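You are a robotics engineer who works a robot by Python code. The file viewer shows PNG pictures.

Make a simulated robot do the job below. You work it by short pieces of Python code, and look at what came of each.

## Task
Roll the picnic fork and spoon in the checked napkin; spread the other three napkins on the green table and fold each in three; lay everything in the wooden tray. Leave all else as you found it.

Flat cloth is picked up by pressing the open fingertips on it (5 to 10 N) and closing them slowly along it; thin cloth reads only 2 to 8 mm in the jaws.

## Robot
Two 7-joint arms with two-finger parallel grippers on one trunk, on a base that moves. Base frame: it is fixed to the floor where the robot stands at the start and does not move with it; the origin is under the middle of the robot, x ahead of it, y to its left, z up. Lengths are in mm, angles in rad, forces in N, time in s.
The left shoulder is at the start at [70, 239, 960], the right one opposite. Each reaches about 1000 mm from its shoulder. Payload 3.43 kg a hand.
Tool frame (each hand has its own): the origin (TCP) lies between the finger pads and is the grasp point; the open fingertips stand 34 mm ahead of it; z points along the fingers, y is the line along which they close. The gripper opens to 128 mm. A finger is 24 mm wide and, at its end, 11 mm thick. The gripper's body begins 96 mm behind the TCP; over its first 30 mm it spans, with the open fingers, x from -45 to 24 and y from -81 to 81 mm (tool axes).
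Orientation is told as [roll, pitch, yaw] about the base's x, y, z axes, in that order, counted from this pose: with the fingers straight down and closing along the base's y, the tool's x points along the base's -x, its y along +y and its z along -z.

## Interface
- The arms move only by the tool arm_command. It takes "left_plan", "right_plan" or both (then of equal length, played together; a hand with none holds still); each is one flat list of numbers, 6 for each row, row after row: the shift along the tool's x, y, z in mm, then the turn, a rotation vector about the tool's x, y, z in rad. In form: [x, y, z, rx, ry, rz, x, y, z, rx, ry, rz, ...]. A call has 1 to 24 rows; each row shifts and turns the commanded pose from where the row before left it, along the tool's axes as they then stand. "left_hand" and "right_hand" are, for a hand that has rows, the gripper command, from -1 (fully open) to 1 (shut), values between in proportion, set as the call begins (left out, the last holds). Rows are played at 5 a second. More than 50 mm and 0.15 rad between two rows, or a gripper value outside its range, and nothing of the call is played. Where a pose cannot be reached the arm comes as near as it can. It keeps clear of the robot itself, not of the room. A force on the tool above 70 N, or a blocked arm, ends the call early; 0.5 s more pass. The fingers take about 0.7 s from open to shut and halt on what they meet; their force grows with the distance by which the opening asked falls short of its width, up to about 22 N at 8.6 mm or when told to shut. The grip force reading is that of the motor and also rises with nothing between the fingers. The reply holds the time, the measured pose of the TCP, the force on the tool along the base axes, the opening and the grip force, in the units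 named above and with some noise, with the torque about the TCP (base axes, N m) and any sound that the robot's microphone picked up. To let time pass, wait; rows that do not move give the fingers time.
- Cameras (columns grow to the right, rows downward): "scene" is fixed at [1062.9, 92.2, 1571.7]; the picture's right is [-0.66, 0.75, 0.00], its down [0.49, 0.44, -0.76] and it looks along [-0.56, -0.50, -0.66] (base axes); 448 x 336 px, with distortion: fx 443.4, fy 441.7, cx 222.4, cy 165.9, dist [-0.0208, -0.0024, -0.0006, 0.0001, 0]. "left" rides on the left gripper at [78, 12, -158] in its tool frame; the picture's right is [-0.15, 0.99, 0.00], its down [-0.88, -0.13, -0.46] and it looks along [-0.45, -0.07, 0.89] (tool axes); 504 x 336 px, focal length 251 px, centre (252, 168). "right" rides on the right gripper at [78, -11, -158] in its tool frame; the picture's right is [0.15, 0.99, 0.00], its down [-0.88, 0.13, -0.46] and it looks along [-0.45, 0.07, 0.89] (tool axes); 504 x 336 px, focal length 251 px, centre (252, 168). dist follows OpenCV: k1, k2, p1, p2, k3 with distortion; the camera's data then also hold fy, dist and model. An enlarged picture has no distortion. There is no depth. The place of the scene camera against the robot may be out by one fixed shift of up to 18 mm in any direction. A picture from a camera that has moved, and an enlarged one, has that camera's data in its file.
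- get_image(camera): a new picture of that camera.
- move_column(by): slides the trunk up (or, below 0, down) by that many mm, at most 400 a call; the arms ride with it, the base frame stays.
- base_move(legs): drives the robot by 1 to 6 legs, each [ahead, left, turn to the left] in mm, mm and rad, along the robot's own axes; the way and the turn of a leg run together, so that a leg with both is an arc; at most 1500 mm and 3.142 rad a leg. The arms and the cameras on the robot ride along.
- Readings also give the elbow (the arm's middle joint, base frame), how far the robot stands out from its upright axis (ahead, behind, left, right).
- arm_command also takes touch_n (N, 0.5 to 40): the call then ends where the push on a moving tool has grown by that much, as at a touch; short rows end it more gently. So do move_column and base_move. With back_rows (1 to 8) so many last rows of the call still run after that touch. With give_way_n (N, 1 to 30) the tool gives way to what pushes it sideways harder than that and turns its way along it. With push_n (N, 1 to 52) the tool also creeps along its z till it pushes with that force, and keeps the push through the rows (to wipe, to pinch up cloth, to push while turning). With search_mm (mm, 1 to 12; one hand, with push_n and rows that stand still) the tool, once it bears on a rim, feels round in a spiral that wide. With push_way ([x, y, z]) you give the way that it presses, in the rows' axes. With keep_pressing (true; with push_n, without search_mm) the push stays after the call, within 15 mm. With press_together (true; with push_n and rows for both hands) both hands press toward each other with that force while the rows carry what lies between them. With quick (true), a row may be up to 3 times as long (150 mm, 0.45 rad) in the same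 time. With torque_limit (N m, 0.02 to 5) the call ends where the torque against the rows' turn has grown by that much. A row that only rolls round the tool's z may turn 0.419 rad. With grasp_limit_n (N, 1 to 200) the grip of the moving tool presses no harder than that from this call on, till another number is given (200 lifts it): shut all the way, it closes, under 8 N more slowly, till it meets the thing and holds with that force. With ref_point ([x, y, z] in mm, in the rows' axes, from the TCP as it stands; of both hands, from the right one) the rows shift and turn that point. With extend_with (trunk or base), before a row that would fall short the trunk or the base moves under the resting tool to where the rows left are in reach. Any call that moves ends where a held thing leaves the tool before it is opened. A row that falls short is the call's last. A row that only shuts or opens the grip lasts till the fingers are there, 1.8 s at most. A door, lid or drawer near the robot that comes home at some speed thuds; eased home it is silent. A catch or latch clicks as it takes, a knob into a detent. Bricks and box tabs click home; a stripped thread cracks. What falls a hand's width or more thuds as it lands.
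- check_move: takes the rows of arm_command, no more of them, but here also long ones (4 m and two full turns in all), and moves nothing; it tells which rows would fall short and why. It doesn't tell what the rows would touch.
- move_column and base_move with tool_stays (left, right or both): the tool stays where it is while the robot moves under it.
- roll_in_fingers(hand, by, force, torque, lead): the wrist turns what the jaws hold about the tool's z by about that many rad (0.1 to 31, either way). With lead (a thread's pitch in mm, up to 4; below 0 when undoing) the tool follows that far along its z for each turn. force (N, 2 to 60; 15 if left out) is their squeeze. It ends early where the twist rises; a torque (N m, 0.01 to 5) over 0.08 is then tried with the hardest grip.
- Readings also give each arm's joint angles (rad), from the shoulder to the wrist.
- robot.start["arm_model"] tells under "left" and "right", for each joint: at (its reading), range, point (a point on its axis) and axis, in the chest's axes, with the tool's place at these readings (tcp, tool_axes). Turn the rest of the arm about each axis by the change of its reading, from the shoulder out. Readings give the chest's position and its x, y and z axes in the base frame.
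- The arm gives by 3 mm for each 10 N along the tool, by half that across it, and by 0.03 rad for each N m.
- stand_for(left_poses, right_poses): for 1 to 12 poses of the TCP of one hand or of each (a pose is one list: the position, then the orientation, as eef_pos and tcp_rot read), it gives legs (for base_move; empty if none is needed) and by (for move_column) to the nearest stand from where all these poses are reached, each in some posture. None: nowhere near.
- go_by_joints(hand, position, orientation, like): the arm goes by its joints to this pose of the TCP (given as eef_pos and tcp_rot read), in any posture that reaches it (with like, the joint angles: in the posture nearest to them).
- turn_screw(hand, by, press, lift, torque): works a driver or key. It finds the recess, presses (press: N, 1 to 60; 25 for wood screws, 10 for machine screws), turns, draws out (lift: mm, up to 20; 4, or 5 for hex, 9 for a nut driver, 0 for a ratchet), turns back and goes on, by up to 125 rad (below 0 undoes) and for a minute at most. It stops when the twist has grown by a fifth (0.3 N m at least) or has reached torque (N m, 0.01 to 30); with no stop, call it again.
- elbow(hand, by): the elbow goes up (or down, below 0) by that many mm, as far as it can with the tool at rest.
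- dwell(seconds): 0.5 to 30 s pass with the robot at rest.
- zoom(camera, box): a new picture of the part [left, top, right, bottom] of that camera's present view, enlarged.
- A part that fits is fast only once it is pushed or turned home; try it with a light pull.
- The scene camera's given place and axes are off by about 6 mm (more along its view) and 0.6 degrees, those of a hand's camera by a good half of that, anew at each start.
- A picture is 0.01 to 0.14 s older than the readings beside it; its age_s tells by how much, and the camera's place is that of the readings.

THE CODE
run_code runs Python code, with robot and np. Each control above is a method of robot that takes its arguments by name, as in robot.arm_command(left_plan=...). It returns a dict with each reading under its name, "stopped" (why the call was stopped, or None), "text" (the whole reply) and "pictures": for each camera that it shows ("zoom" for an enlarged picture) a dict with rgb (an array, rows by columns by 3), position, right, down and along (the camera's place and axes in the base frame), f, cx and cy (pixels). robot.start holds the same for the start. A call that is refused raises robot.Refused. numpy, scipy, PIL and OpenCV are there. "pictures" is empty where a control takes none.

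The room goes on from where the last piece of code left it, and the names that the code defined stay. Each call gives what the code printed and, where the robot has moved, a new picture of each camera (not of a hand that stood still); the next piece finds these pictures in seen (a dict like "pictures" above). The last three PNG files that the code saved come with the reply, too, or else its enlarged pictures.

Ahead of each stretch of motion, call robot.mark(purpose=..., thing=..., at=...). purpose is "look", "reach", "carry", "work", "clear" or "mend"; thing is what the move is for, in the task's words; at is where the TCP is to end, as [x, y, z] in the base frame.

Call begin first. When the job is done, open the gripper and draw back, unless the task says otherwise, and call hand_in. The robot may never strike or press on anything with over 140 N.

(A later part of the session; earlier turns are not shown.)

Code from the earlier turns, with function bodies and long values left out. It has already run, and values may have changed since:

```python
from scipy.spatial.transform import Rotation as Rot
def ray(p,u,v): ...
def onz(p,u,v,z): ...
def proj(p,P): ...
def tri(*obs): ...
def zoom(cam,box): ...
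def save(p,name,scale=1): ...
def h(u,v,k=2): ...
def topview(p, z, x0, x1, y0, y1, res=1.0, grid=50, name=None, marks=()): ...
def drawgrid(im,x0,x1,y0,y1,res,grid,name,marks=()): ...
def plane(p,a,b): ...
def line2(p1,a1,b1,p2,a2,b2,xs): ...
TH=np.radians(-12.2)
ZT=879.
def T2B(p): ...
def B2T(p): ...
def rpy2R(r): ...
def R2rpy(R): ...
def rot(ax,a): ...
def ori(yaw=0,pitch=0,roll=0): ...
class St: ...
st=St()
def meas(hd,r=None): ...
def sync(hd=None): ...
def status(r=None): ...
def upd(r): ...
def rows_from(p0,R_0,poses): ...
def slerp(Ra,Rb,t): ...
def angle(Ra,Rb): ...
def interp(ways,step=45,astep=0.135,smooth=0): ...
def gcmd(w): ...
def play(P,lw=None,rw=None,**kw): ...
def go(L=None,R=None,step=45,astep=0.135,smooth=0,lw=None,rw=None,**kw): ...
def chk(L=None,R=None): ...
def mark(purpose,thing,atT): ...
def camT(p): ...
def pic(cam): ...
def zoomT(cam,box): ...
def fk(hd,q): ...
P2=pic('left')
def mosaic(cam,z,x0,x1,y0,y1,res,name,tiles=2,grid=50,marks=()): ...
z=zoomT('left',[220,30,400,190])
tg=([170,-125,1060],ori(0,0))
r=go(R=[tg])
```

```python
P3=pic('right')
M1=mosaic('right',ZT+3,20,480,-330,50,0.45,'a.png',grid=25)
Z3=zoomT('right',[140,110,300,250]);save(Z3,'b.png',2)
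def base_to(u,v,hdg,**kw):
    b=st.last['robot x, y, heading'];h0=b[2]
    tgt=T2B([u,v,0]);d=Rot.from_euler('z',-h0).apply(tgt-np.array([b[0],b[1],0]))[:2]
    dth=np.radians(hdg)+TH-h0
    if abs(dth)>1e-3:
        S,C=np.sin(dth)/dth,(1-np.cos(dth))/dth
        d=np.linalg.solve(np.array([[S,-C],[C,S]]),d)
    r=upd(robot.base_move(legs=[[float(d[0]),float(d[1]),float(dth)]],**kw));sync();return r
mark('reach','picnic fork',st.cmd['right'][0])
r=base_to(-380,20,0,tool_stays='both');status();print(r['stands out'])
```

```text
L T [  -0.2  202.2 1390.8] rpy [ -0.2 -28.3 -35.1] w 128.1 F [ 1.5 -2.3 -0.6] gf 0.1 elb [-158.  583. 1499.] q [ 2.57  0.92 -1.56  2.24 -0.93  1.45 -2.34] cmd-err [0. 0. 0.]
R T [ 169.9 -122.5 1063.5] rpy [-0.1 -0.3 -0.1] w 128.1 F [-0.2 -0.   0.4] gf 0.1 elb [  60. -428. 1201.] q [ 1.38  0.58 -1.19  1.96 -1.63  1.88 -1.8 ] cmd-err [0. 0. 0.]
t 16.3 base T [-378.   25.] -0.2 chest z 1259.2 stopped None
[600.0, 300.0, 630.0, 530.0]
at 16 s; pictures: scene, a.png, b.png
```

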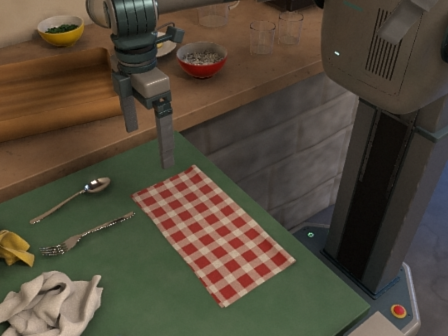

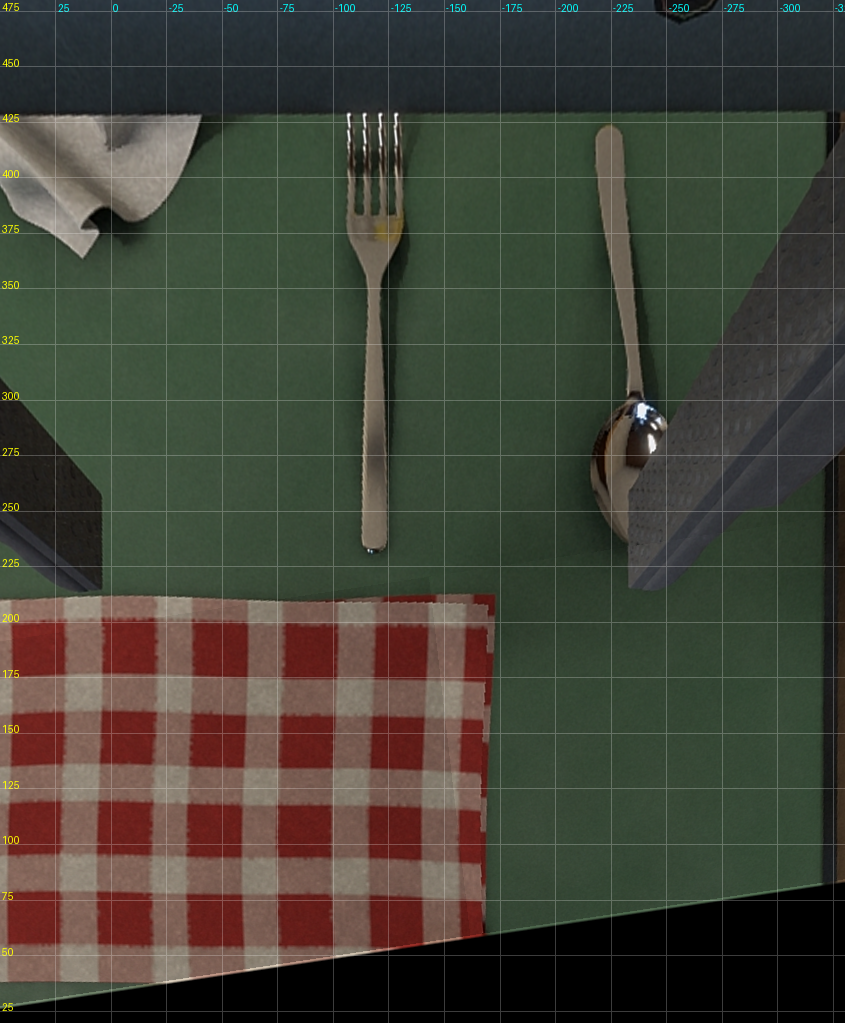

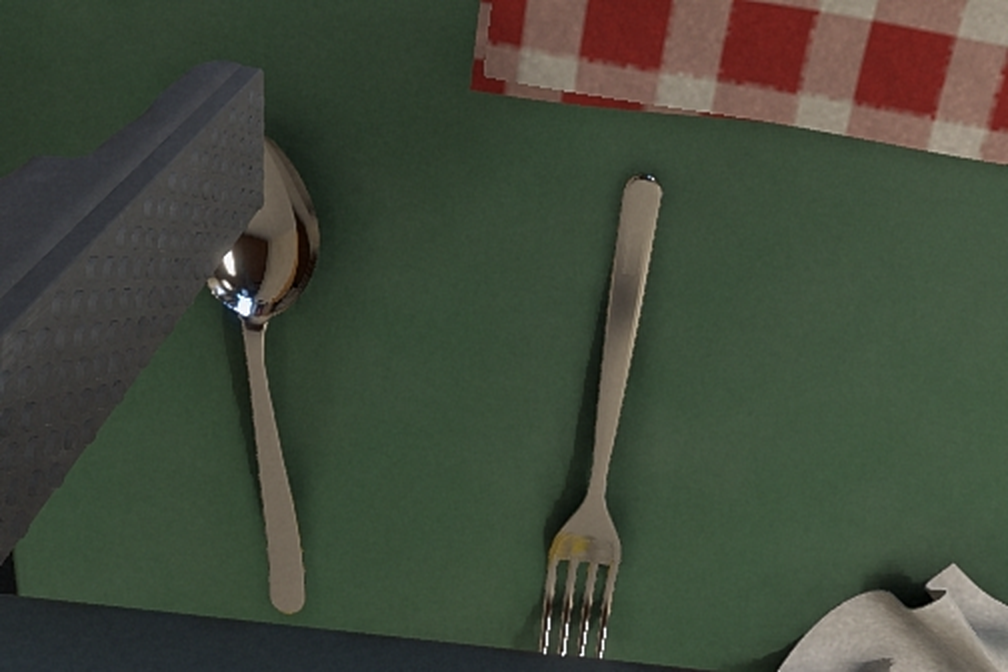

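```python
M1=mosaic('right',ZT+8,20,480,-330,50,0.45,'a.png',grid=25)
p=pic('left');save(p,'b.png',2)
```

```text
at 16 s; pictures: a.png, b.png
```

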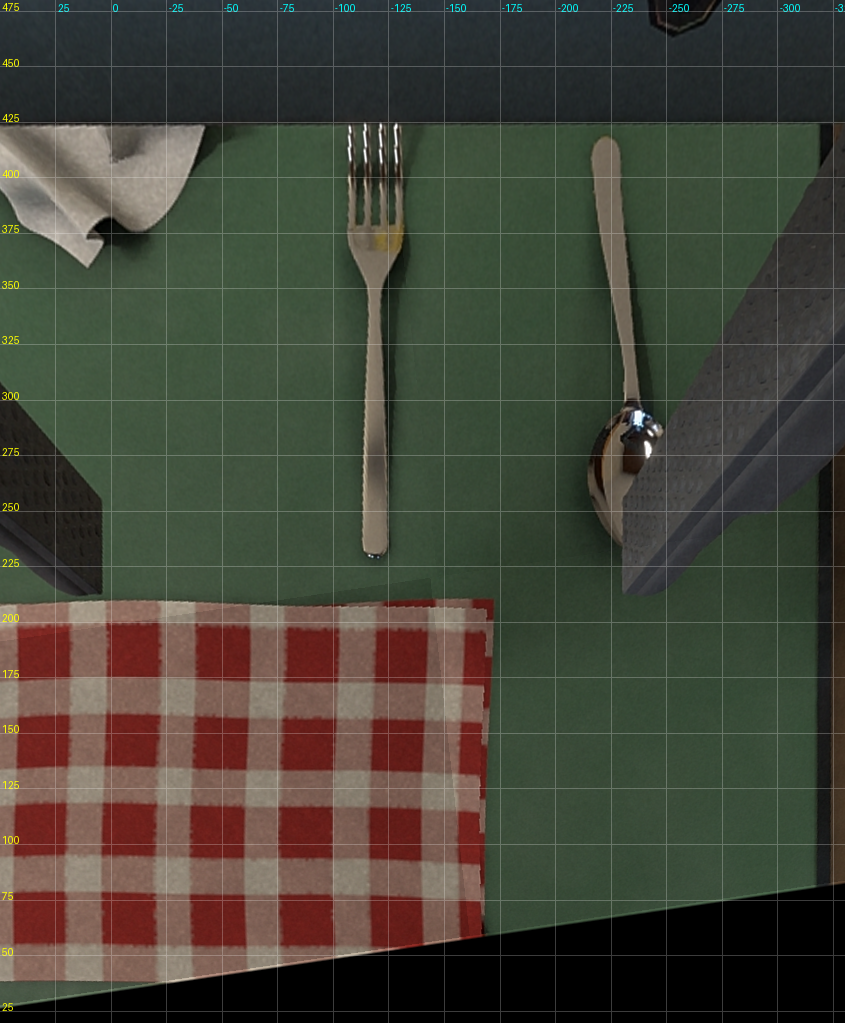

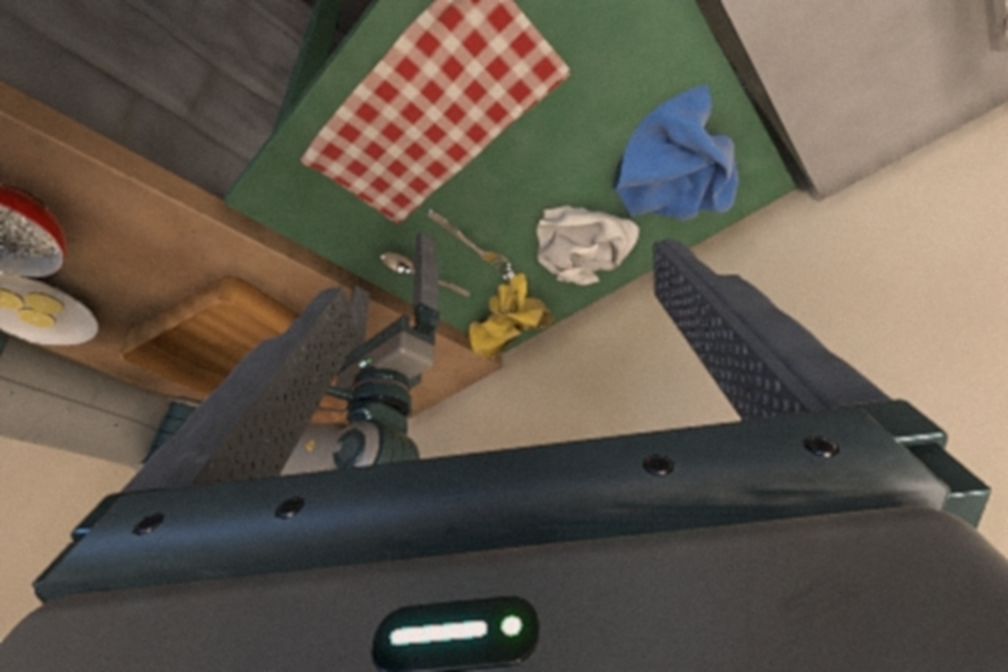

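```python
O=ori(0,0)
mark('reach','picnic fork',[322,-118.5,914])
r=go(R=[([305,-119,975],O),([322,-118.5,930],O)],rw=36,smooth=1,step=[45,25]);status()
z=zoomT('right',[170,90,340,220]);save(z,'a.png',2)
r=go(R=[([322,-118.5,905],O)],step=2.5,touch_n=3.5);status()
```

```text
L T [  -0.2  202.5 1390.8] rpy [ -0.2 -28.3 -35.1] w 128.1 F [ 1.6 -2.2 -0.7] gf 0.0 elb [-158.  584. 1499.] q [ 2.57  0.92 -1.56  2.24 -0.93  1.45 -2.34] cmd-err [-0.  -0.3  0. ]
R T [ 321.2 -120.   929.9] rpy [ 0.1 -0.2 -0.1] w 36.3 F [-1.  -0.   0.4] gf 0.0 elb [  83. -367. 1174.] q [ 1.35  0.43 -1.43  1.35 -1.78  1.57 -2.23] cmd-err [0.8 1.5 0.1]
t 18.7 base T [-378.   26.] -0.2 chest z 1259.2 stopped None
STOP: stopped in row 9 (right hand): the force on the tool changed by as much as was asked; the commanded pose now lies on the row's line, as far along as the tool got
L T [   0.3  202.5 1390.6] rpy [ -0.2 -28.2 -35.1] w 128.1 F [ 1.1 -2.1 -1.4] gf 0.1 elb [-158.  583. 1499.] q [ 2.57  0.92 -1.56  2.24 -0.93  1.45 -2.34] cmd-err [-0.5 -0.3  0.2]
R T [ 321.5 -119.7  913.8] rpy [-0.  -0.1 -0.1] w 36.3 F [0.5 0.  1.4] gf 0.3 elb [  83. -365. 1166.] q [ 1.33  0.42 -1.44  1.34 -1.8   1.55 -2.24] cmd-err [0. 0. 0.]
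t 21.0 base T [-378.   26.] -0.2 chest z 1259.1 stopped stopped in row 9 (right hand): the force on the tool changed by as much as was asked; the commanded pose now lies on the row's line, as far along as the tool got
at 21 s; pictures: scene, right, a.png
```

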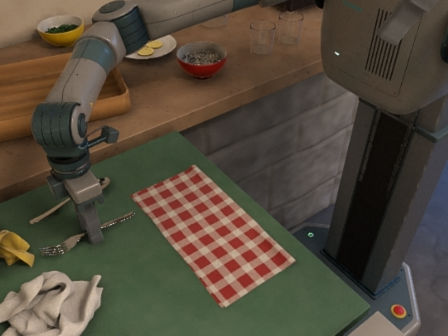

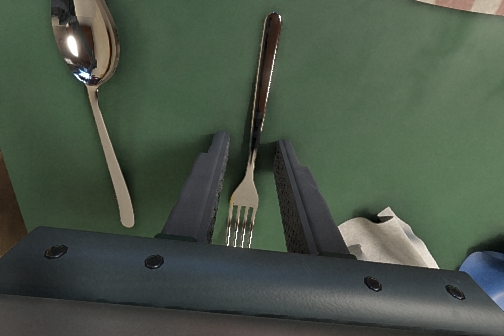

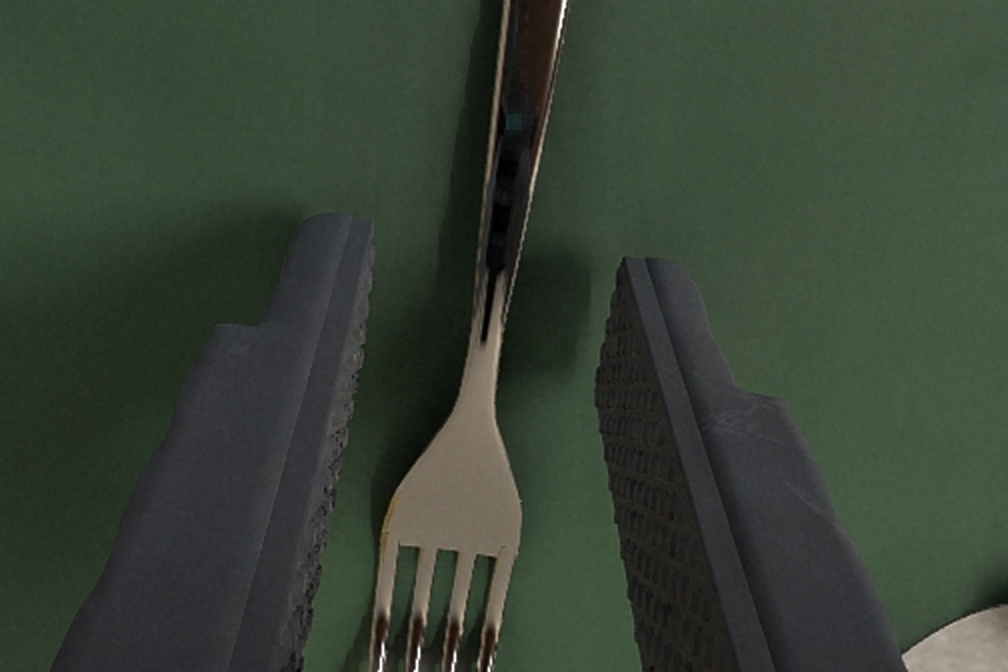

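```python
ZT=880.
M=mosaic('right',ZT+6,220,450,-290,-60,0.3,'a.png',grid=25,tiles=1)
go(R=[([322,-118.5,916],O)]*1,rw=0)
r=go(R=[([322,-118.5,916],O)]*2);status()
mark('carry','picnic fork',[126,-66,920])
r=go(R=[([318,-117,960],O),([140,-70,965],O),([126,-66,935],O)],smooth=1,step=[25,40,15]);status()
z=zoomT('right',[130,0,390,240]);save(z,'b.png',2)
```

```text
L T [  -0.1  202.6 1390.9] rpy [ -0.2 -28.3 -35.1] w 128.1 F [ 0.9 -2.1 -1.4] gf 0.0 elb [-158.  584. 1499.] q [ 2.57  0.92 -1.56  2.24 -0.93  1.45 -2.34] cmd-err [-0.1 -0.3 -0.1]
R T [ 321.9 -118.5  915.7] rpy [-0.  -0.1 -0.1] w 6.6 F [-0.1 -0.4  0.2] gf 22.2 elb [  84. -363. 1168.] q [ 1.33  0.42 -1.44  1.34 -1.8   1.55 -2.24] cmd-err [0.1 0.  0.3]
t 22.3 base T [-378.   26.] -0.2 chest z 1259.2 stopped None
L T [  -0.3  202.5 1390.9] rpy [ -0.2 -28.3 -35.1] w 128.1 F [ 0.9 -2.2 -1.6] gf 0.1 elb [-158.  583. 1499.] q [ 2.57  0.92 -1.56  2.24 -0.93  1.45 -2.34] cmd-err [ 0.1 -0.3 -0.1]
R T [125.2 -67.  935.3] rpy [-0.  -0.1 -0. ] w 6.8 F [-0.4  0.2  1. ] gf 21.8 elb [  64. -401. 1153.] q [ 1.28  0.51 -1.46  2.03 -1.81  1.66 -1.65] cmd-err [ 0.8  1.  -0.3]
t 24.8 base T [-378.   26.] -0.2 chest z 1259.2 stopped None
at 25 s; pictures: scene, right, a.png, b.png
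```

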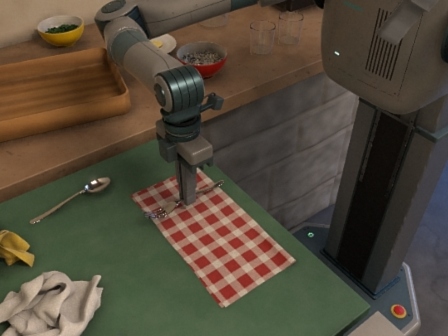

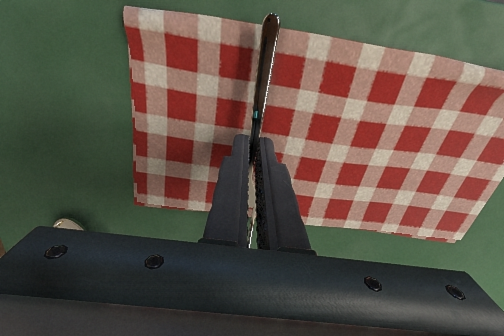

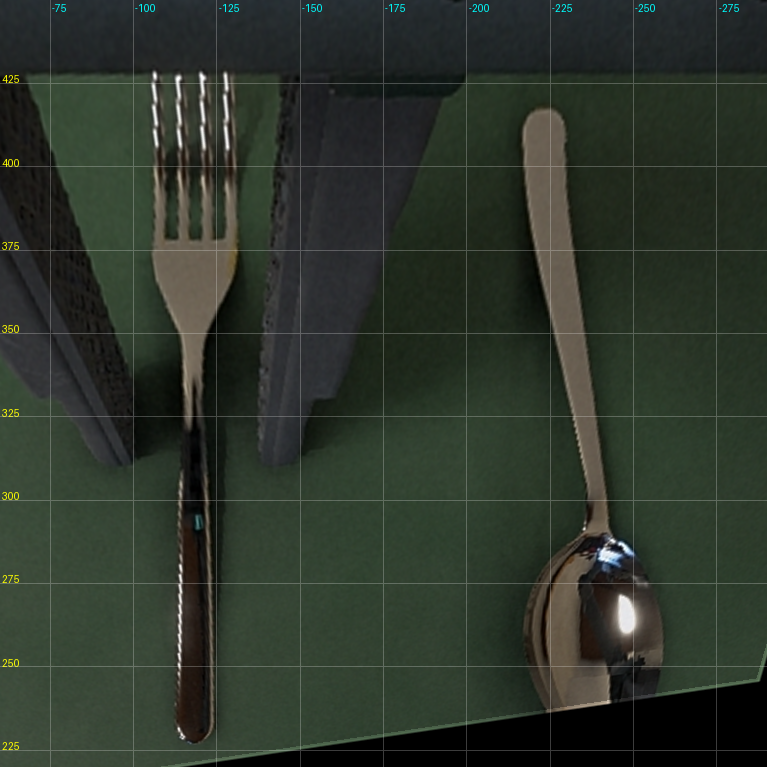

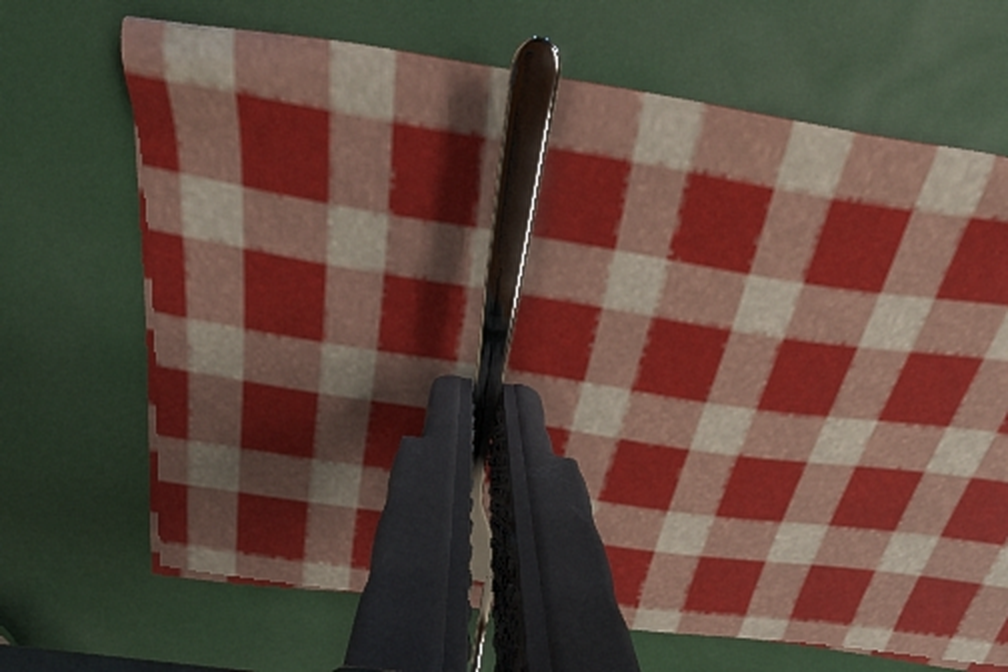

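```python
mark('carry','picnic fork',[124,-66,919])
r=go(R=[([124,-66,919],O)],step=6);status()
mark('clear','picnic fork',[124,-66,960])
go(R=[([124,-66,919],O)]*2,rw=30)
mark('reach','picnic spoon',[316,-236,916])
Os=ori(7.5,0)
r=go(R=[([130,-70,965],O),([300,-225,965],Os),([316,-236,935],Os),([316,-236,916.5],Os)],smooth=1,step=[25,45,18,8]);status()
z=zoomT('right',[130,0,390,240]);save(z,'b.png',2)
```

```text
L T [  -0.1  202.6 1390.9] rpy [ -0.2 -28.3 -35.1] w 128.1 F [ 1.4 -2.1 -1.5] gf 0.0 elb [-158.  583. 1499.] q [ 2.57  0.92 -1.56  2.24 -0.93  1.45 -2.34] cmd-err [-0.1 -0.3 -0.1]
R T [123.9 -66.7 919.7] rpy [ 0.   0.  -0.1] w 6.8 F [-0.2 -0.4  0.6] gf 22.1 elb [  61. -400. 1144.] q [ 1.26  0.51 -1.47  2.03 -1.84  1.64 -1.65] cmd-err [ 0.1  0.7 -0.7]
t 25.7 base T [-378.   26.] -0.2 chest z 1259.2 stopped None
L T [  -0.1  201.9 1390.9] rpy [ -0.2 -28.2 -35.1] w 128.1 F [ 1.3 -2.4 -1.7] gf 0.1 elb [-158.  583. 1499.] q [ 2.57  0.92 -1.56  2.24 -0.93  1.45 -2.34] cmd-err [-0.2  0.3 -0.1]
R T [ 316.1 -236.1  916.5] rpy [0.  0.1 7.8] w 29.6 F [-0.7 -0.1  0.2] gf 0.2 elb [  46. -443. 1174.] q [ 1.32  0.63 -1.42  1.39 -1.77  1.53 -2.52] cmd-err [-0.1  0.1  0. ]
t 29.6 base T [-378.   26.] -0.2 chest z 1259.2 stopped None
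at 30 s; pictures: scene, right, b.png
```

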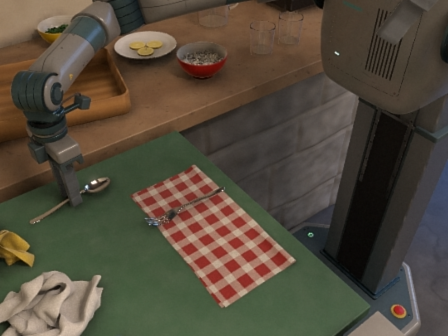

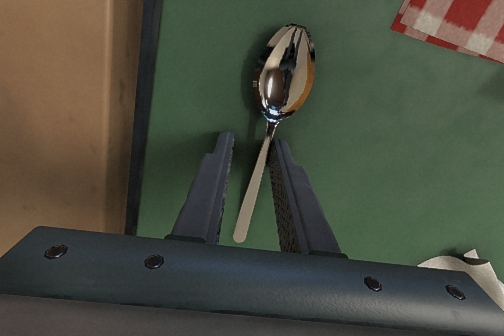

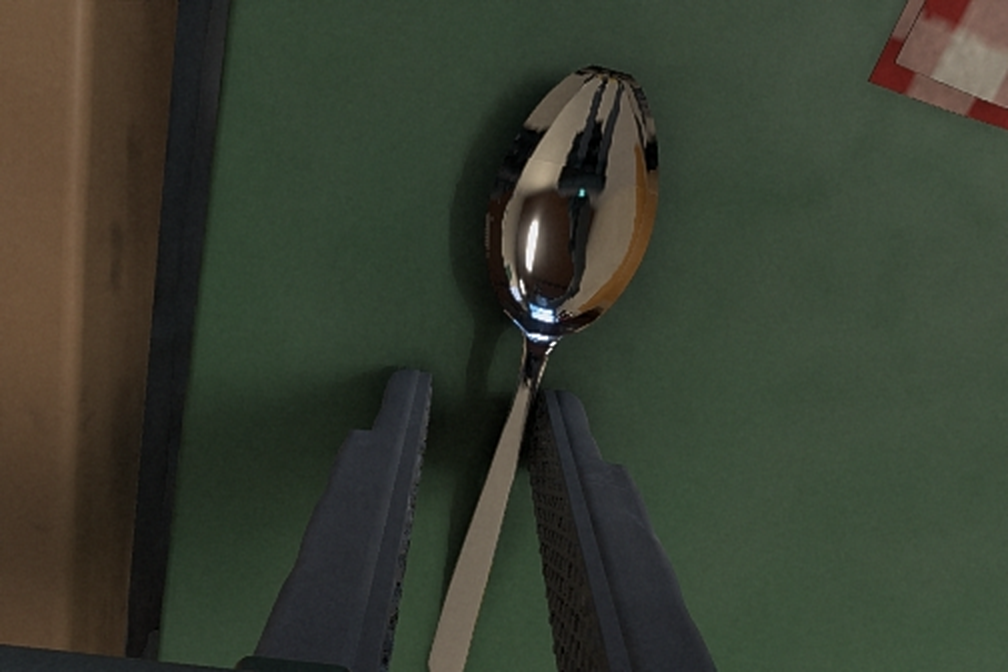

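```python
print('neck',tri((z,*h(540,345)),(Z3,*h(255,325))))
pp=camT(seen['right'])
print('end',tri((pp,240,241),(Z3,*h(288,612))))
print('tip',onz(z,*h(607,66),890))
```

```text
neck (array([ 287.40192817, -228.55799128,  905.0935573 ]), [0.48113770535992784, 0.48113770536000294])
end (array([ 409.40295525, -220.2014847 ,  894.43589955]), [1.37807135061302, 1.3780713506130642])
tip [ 224.5190948  -232.30169616  890.        ]
at 30 s; pictures: none, as the robot has not moved
```

```python
Os=ori(4,0)
mark('reach','picnic spoon',[313,-228,918])
r=go(R=[([313,-228,918],Os)]*4,rw=0);status()
mark('carry','picnic spoon',[110,-89,922])
r=go(R=[([308,-225,965],Os),([125,-95,970],O),([110,-89,942],O)],smooth=1,step=[25,40,15]);status()
z=zoomT('right',[130,0,390,240]);save(z,'b.png',2)
z2=zoomT('scene',[125,150,245,240]);save(z2,'a.png',2)
```

```text
L T [  -0.2  201.9 1390.9] rpy [ -0.2 -28.2 -35.1] w 128.1 F [ 1.4 -2.2 -1.8] gf 0.1 elb [-158.  583. 1499.] q [ 2.57  0.92 -1.56  2.24 -0.93  1.45 -2.34] cmd-err [-0.1  0.3 -0.1]
R T [ 313.4 -228.8  917.8] rpy [0.  0.1 4.2] w 6.0 F [-0.8 -0.4  0. ] gf 22.0 elb [  47. -441. 1173.] q [ 1.32  0.62 -1.42  1.41 -1.77  1.54 -2.44] cmd-err [-0.4  0.8  0.2]
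t 30.6 base T [-378.   26.] -0.2 chest z 1259.2 stopped None
L T [  -0.2  202.4 1390.9] rpy [ -0.2 -28.2 -35.1] w 128.1 F [ 1.5 -2.3 -1.7] gf 0.2 elb [-158.  583. 1499.] q [ 2.57  0.92 -1.56  2.24 -0.93  1.45 -2.34] cmd-err [-0.1 -0.2 -0.1]
R T [109.5 -89.5 942. ] rpy [-0.1  0.3  0.2] w 6.0 F [-0.5 -0.5  0.6] gf 22.1 elb [  52. -422. 1155.] q [ 1.28  0.57 -1.44  2.1  -1.8   1.67 -1.64] cmd-err [0.5 0.5 0. ]
t 33.3 base T [-378.   26.] -0.2 chest z 1259.2 stopped None
at 33 s; pictures: scene, right, b.png, a.png
```

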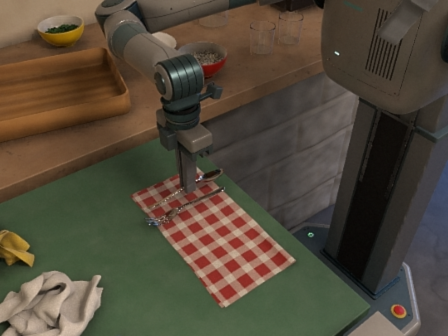

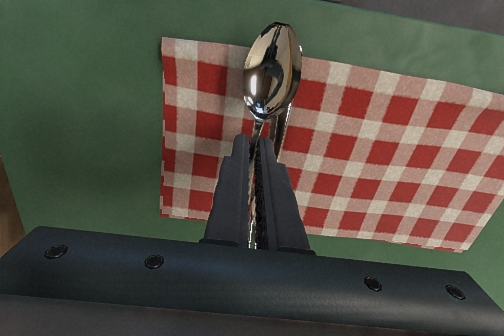

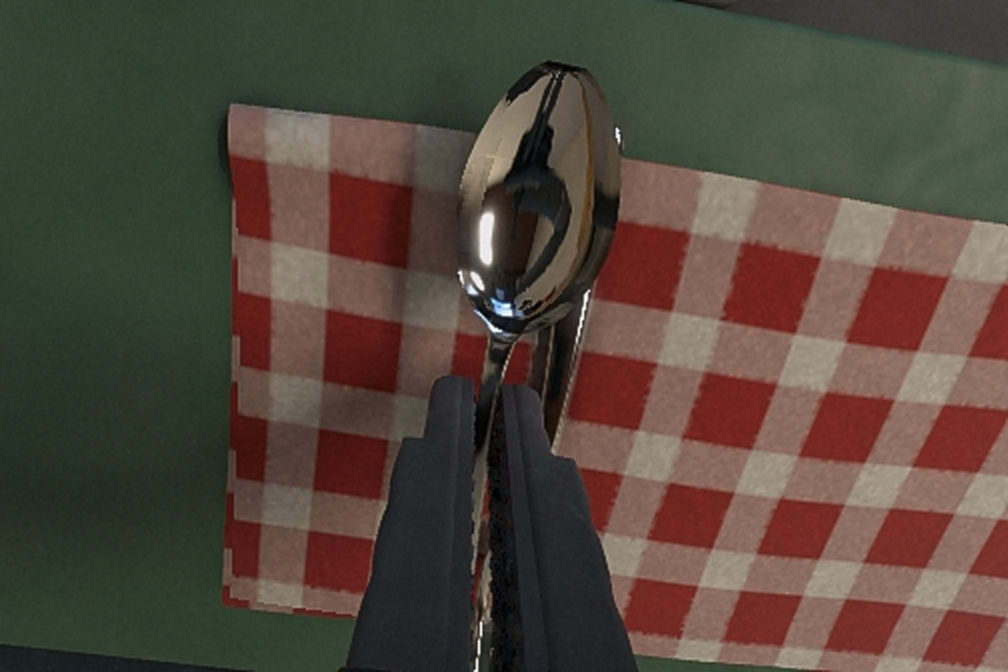

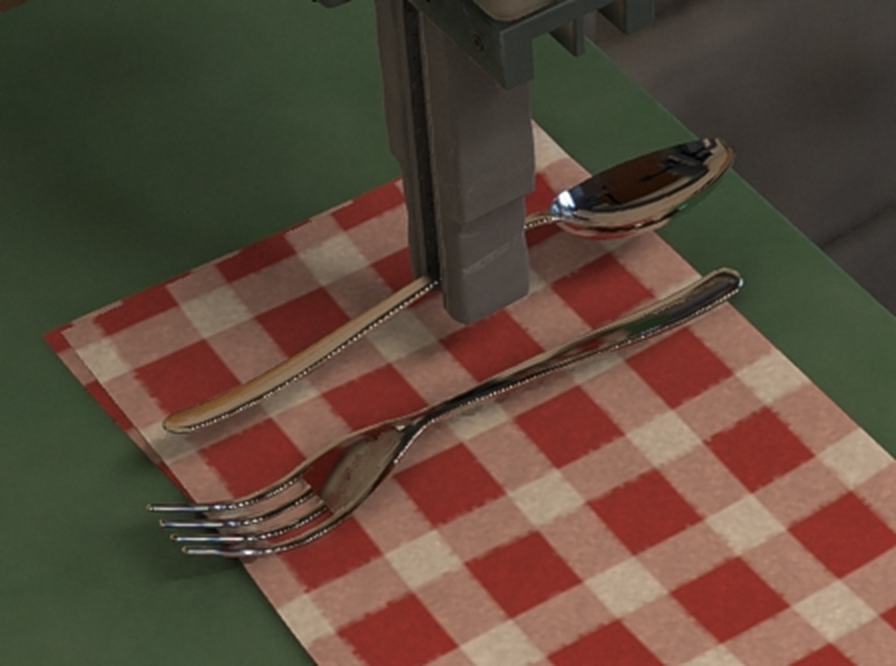

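```python
mark('carry','picnic spoon',[113,-43,922])
r=go(R=[([112,-65,950],O),([113,-43,942],O),([113,-43,921.5],O)],step=[25,25,7],smooth=1);status()
mark('clear','picnic spoon',[113,-43,960])
go(R=[([113,-43,921.5],O)]*2,rw=16)
go(R=[([113,-43,950],O)],step=15)
mark('reach','checked napkin',[128,-157,916])
Op=ori(0,0,0)
r=go(R=[([122,-90,960],O),([128,-157,950],Op),([128,-157,930],Op)],rw=40,smooth=1,step=[35,35,12]);status()
z=zoomT('right',[130,0,390,240]);save(z,'b.png',2)
z2=zoomT('scene',[115,145,255,250]);save(z2,'a.png',2)
```

```text
L T [  -0.2  202.8 1390.8] rpy [ -0.2 -28.3 -35.1] w 128.1 F [ 1.7 -1.6 -1.4] gf 0.1 elb [-158.  583. 1499.] q [ 2.57  0.92 -1.56  2.24 -0.93  1.45 -2.34] cmd-err [-0.1 -0.6  0. ]
R T [112.8 -44.1 921.7] rpy [0.2 0.2 0.2] w 6.0 F [-0.2 -0.4  0.1] gf 21.7 elb [  69. -381. 1139.] q [ 1.25  0.46 -1.47  2.03 -1.84  1.66 -1.6 ] cmd-err [ 0.2  1.1 -0.2]
t 35.0 base T [-378.   26.] -0.2 chest z 1259.2 stopped None
L T [   0.1  202.2 1390.8] rpy [ -0.2 -28.2 -35.1] w 128.1 F [ 1.7 -2.1 -1.4] gf 0.0 elb [-157.  583. 1499.] q [ 2.57  0.92 -1.56  2.23 -0.94  1.45 -2.34] cmd-err [-0.3  0.   0. ]
R T [ 127.6 -158.2  930.4] rpy [0.2 0.3 0.2] w 40.0 F [-1.1 -0.1  1.3] gf 0.1 elb [  16. -480. 1158.] q [ 1.25  0.73 -1.43  2.09 -1.81  1.62 -1.81] cmd-err [ 0.4  1.2 -0.4]
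t 38.3 base T [-378.   26.] -0.2 chest z 1259.2 stopped None
at 38 s; pictures: scene, right, b.png, a.png
```

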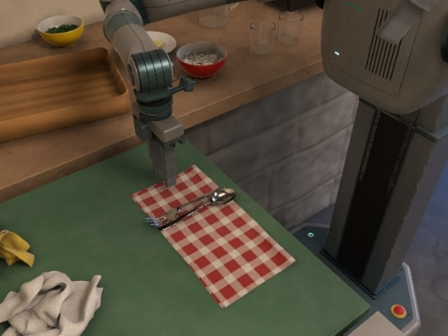

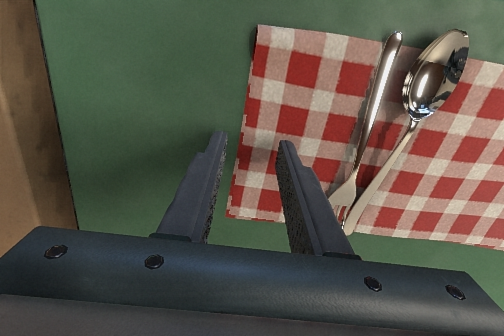

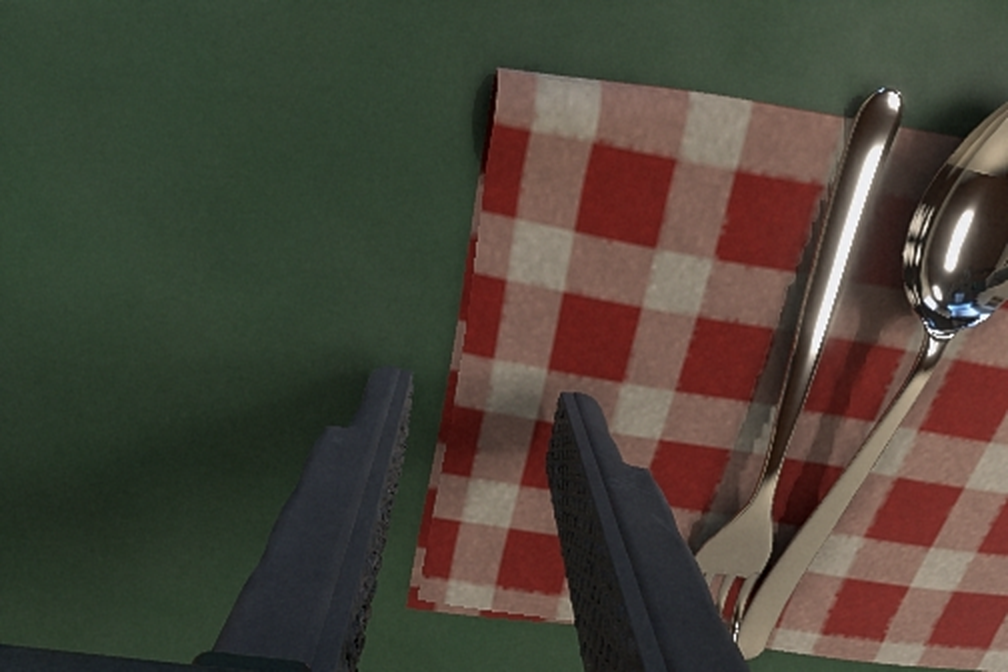

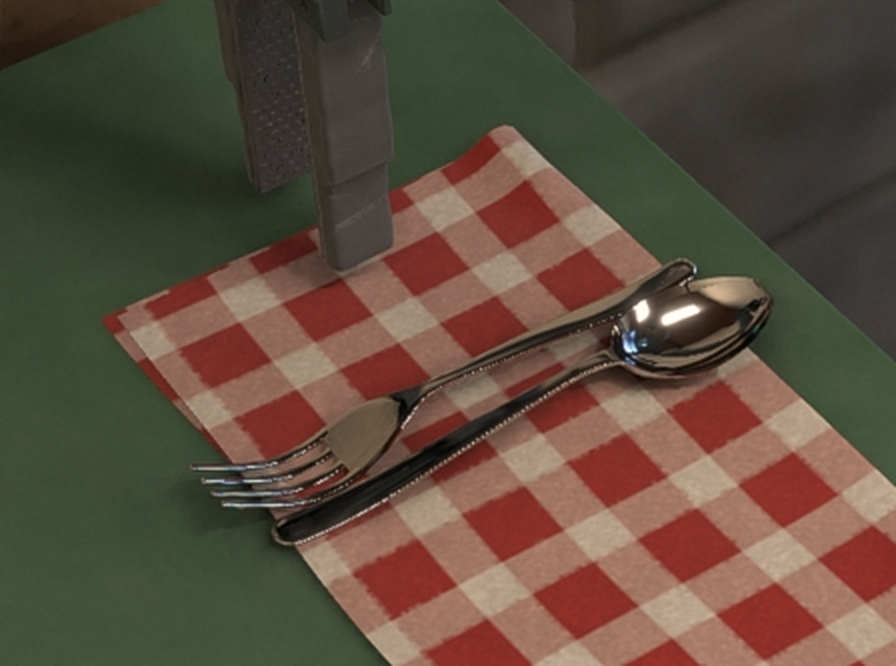

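```python
def tipgo(t,R): return (np.array(t,float)-34*R[:,2],R)
def tip(hd):
    p,R=meas(hd);return p+34*R[:,2]
def hold(hd,n=2,w=None,**kw):
    a={'L' if hd=='left' else 'R':[st.cmd[hd]]*n,'lw' if hd=='left' else 'rw':w}
    return go(**a,**kw)
Op=ori(0,0,2.5)
mark('reach','checked napkin',[128,-159,915])
r=go(R=[tipgo([128,-157,884],Op)],step=7)
r=hold('right',5,push_n=7);status()
z=zoomT('right',[180,80,330,180]);save(z,'a.png',2)
r=hold('right',2,w=28,push_n=7);status()
r=hold('right',2,w=16,push_n=7);status()
z=zoomT('right',[180,80,330,180]);save(z,'b.png',2)
```

```text
L T [  -0.7  202.5 1390.9] rpy [ -0.2 -28.3 -35.1] w 128.1 F [ 1.6 -2.3 -1.6] gf 0.1 elb [-157.  583. 1499.] q [ 2.57  0.92 -1.56  2.24 -0.94  1.45 -2.34] cmd-err [ 0.5 -0.3 -0.1]
R T [ 127.6 -159.2  914.9] rpy [2.1 0.1 0.2] w 39.8 F [-1.4  0.2  7.9] gf 0.1 elb [   7. -486. 1148.] q [ 1.22  0.75 -1.43  2.08 -1.83  1.57 -1.84] cmd-err [0. 0. 0.]
t 40.3 base T [-378.   25.] -0.2 chest z 1259.3 stopped None
L T [  -0.4  201.5 1390.9] rpy [ -0.1 -28.2 -35.1] w 128.1 F [ 1.7 -2.  -0.8] gf 0.1 elb [-157.  583. 1499.] q [ 2.57  0.92 -1.56  2.23 -0.94  1.45 -2.34] cmd-err [ 0.1  0.7 -0.1]
R T [ 127.9 -161.5  914.8] rpy [ 2.2  0.2 -0. ] w 28.9 F [-1.  -4.5  6.3] gf 2.5 elb [   6. -487. 1148.] q [ 1.22  0.75 -1.43  2.08 -1.83  1.57 -1.84] cmd-err [0. 0. 0.]
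t 41.1 base T [-378.   25.] -0.2 chest z 1259.1 stopped None
L T [  -0.5  202.1 1391.1] rpy [ -0.2 -28.3 -35.1] w 128.1 F [ 1.6 -1.9 -0.8] gf 0.2 elb [-157.  583. 1499.] q [ 2.57  0.92 -1.56  2.23 -0.94  1.45 -2.34] cmd-err [ 0.3  0.2 -0.3]
R T [ 128.  -159.4  914.8] rpy [2.6 0.  0.1] w 15.7 F [-0.1 -0.6  6.7] gf 0.0 elb [   6. -487. 1148.] q [ 1.22  0.75 -1.42  2.08 -1.83  1.57 -1.84] cmd-err [0. 0. 0.]
t 41.9 base T [-378.   26.] -0.2 chest z 1259.2 stopped None
at 42 s; pictures: scene, right, a.png, b.png
```

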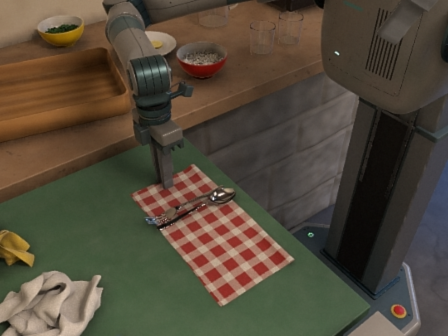

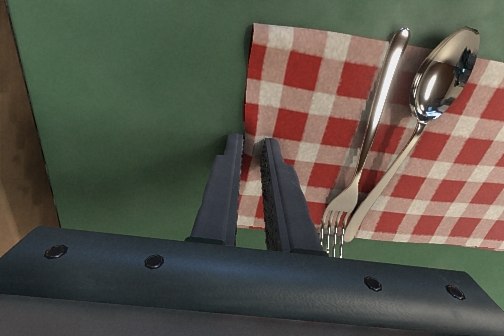

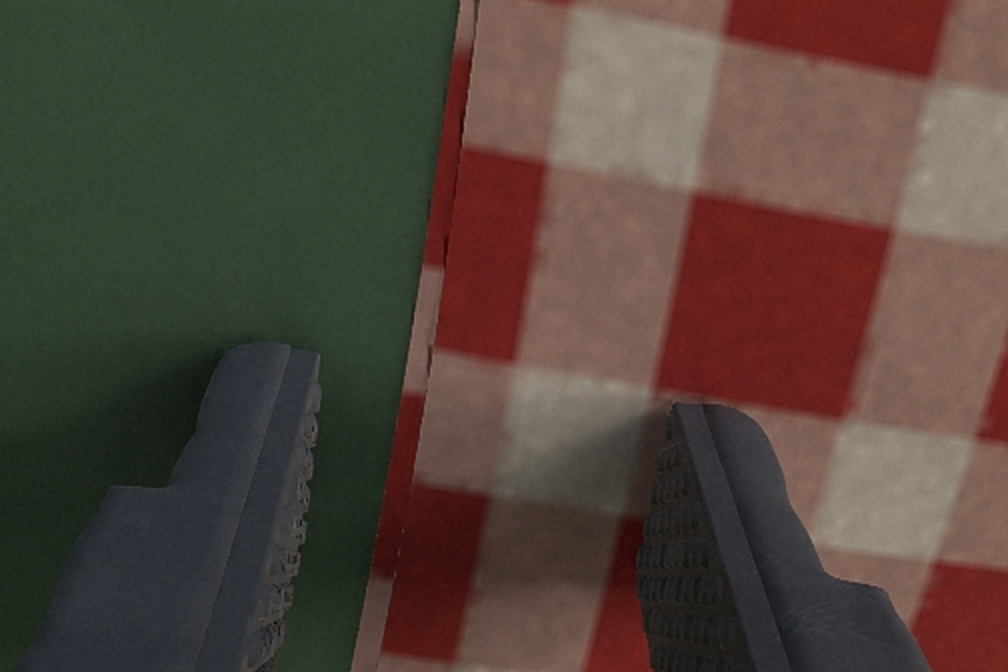

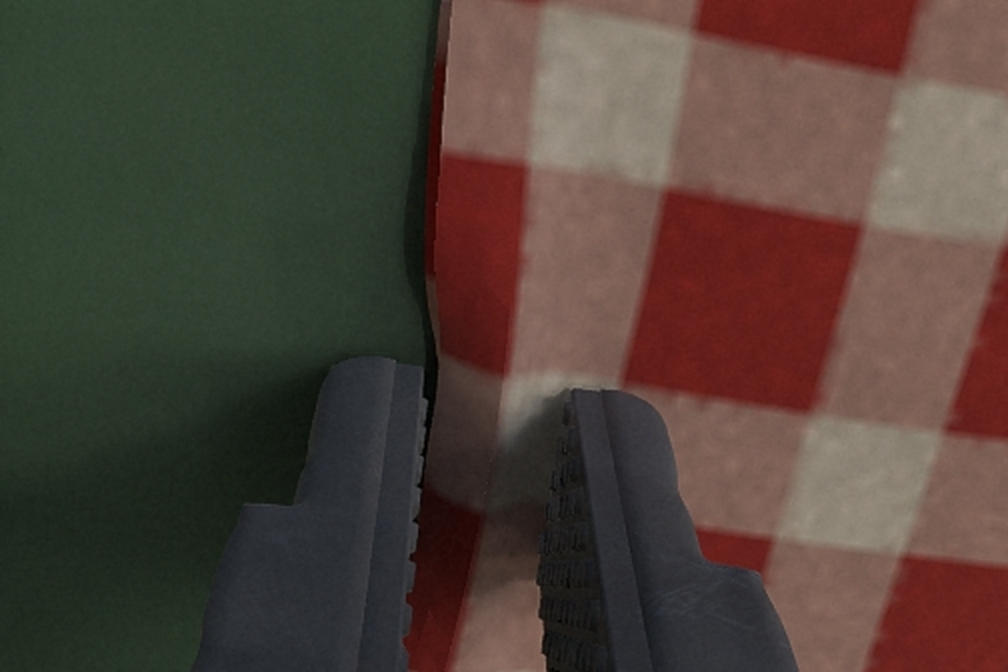

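```python
r=hold('right',3,w=0,push_n=6);status()
z=zoomT('right',[180,80,330,180]);save(z,'b.png',2)
z2=zoomT('scene',[115,145,255,250]);save(z2,'a.png',2)
```

```text
L T [  -0.6  202.3 1391. ] rpy [ -0.2 -28.3 -35.1] w 128.1 F [ 2.  -1.8 -1.3] gf 0.0 elb [-157.  583. 1499.] q [ 2.57  0.92 -1.56  2.23 -0.94  1.45 -2.34] cmd-err [ 0.3 -0.  -0.2]
R T [ 128.2 -158.8  915. ] rpy [2.8 0.1 0.1] w 6.2 F [-1.2 -0.1  5.6] gf 2.5 elb [   6. -487. 1148.] q [ 1.22  0.75 -1.42  2.08 -1.83  1.56 -1.84] cmd-err [0. 0. 0.]
t 47.5 base T [-378.   26.] -0.2 chest z 1259.2 stopped None
at 48 s; pictures: scene, right, b.png, a.png
```

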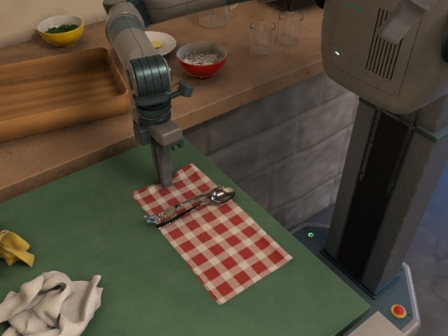

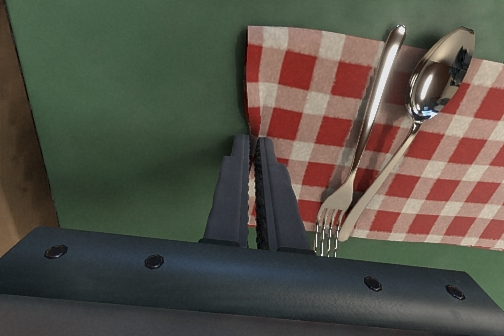

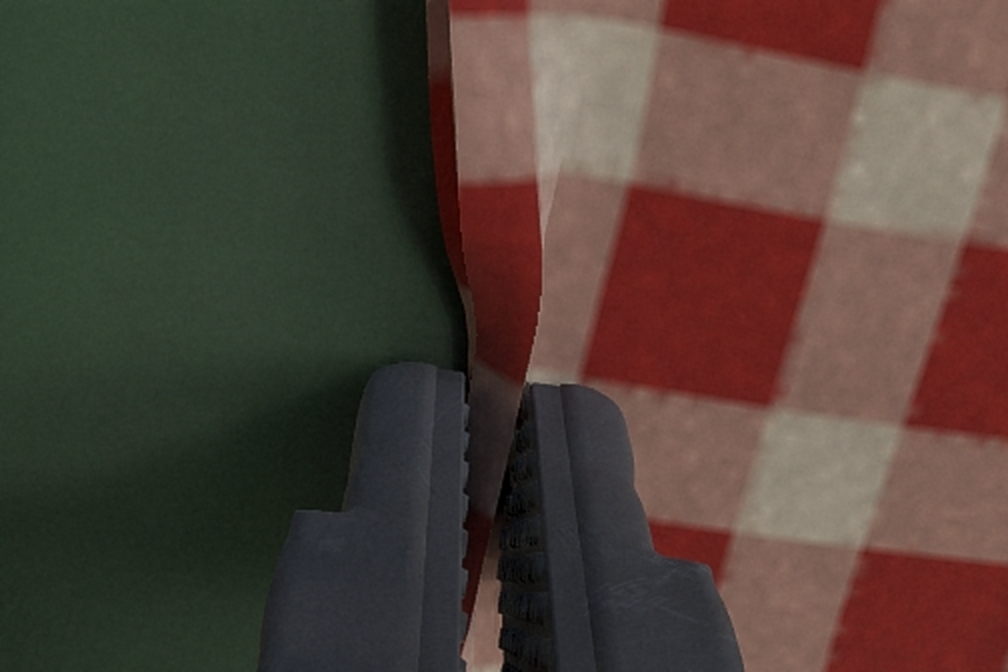

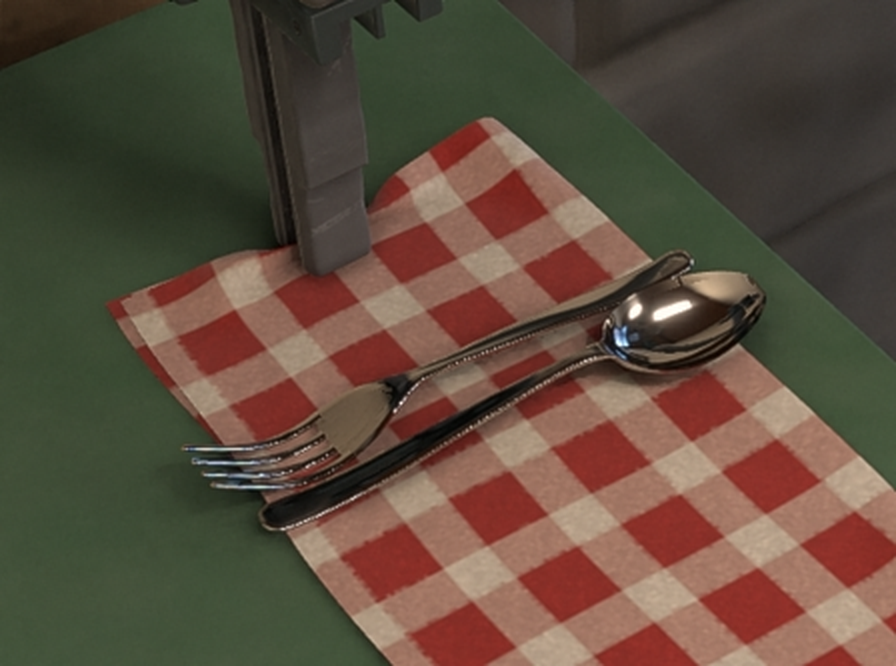

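```python
M=mosaic('right',ZT+6,20,240,-200,20,0.3,'c.png',grid=25,tiles=1)
mark('work','checked napkin',[128,-60,985])
w=[]
for a,rad,ro in [(15,79,0),(40,77,-8),(65,75,-16),(90,72,-24)]:
    a=np.radians(a);w.append(tipgo([128,-77-rad*np.cos(a),882+rad*np.sin(a)],ori(0,0,ro)))
r=go(R=w,step=14);status()
z2=zoomT('scene',[115,125,275,260]);save(z2,'a.png',2)
z=zoomT('right',[100,0,400,240]);save(z,'b.png',2)
```

```text
L T [  -0.4  202.8 1390.9] rpy [ -0.2 -28.3 -35.1] w 128.1 F [ 1.8 -2.1 -1.6] gf 0.1 elb [-158.  583. 1499.] q [ 2.57  0.92 -1.56  2.24 -0.93  1.45 -2.34] cmd-err [ 0.1 -0.6 -0.1]
R T [127.5 -62.9 982.7] rpy [-24.3  -0.2  -0. ] w 3.2 F [-0.6 -1.3  1.2] gf 22.5 elb [ 112. -300. 1260.] q [ 1.59  0.27 -1.76  1.9  -1.59  1.82 -1.5 ] cmd-err [ 0.5 -0.3  2.4]
t 50.3 base T [-378.   26.] -0.2 chest z 1259.1 stopped None
at 51 s; pictures: scene, right, c.png, a.png, b.png
```

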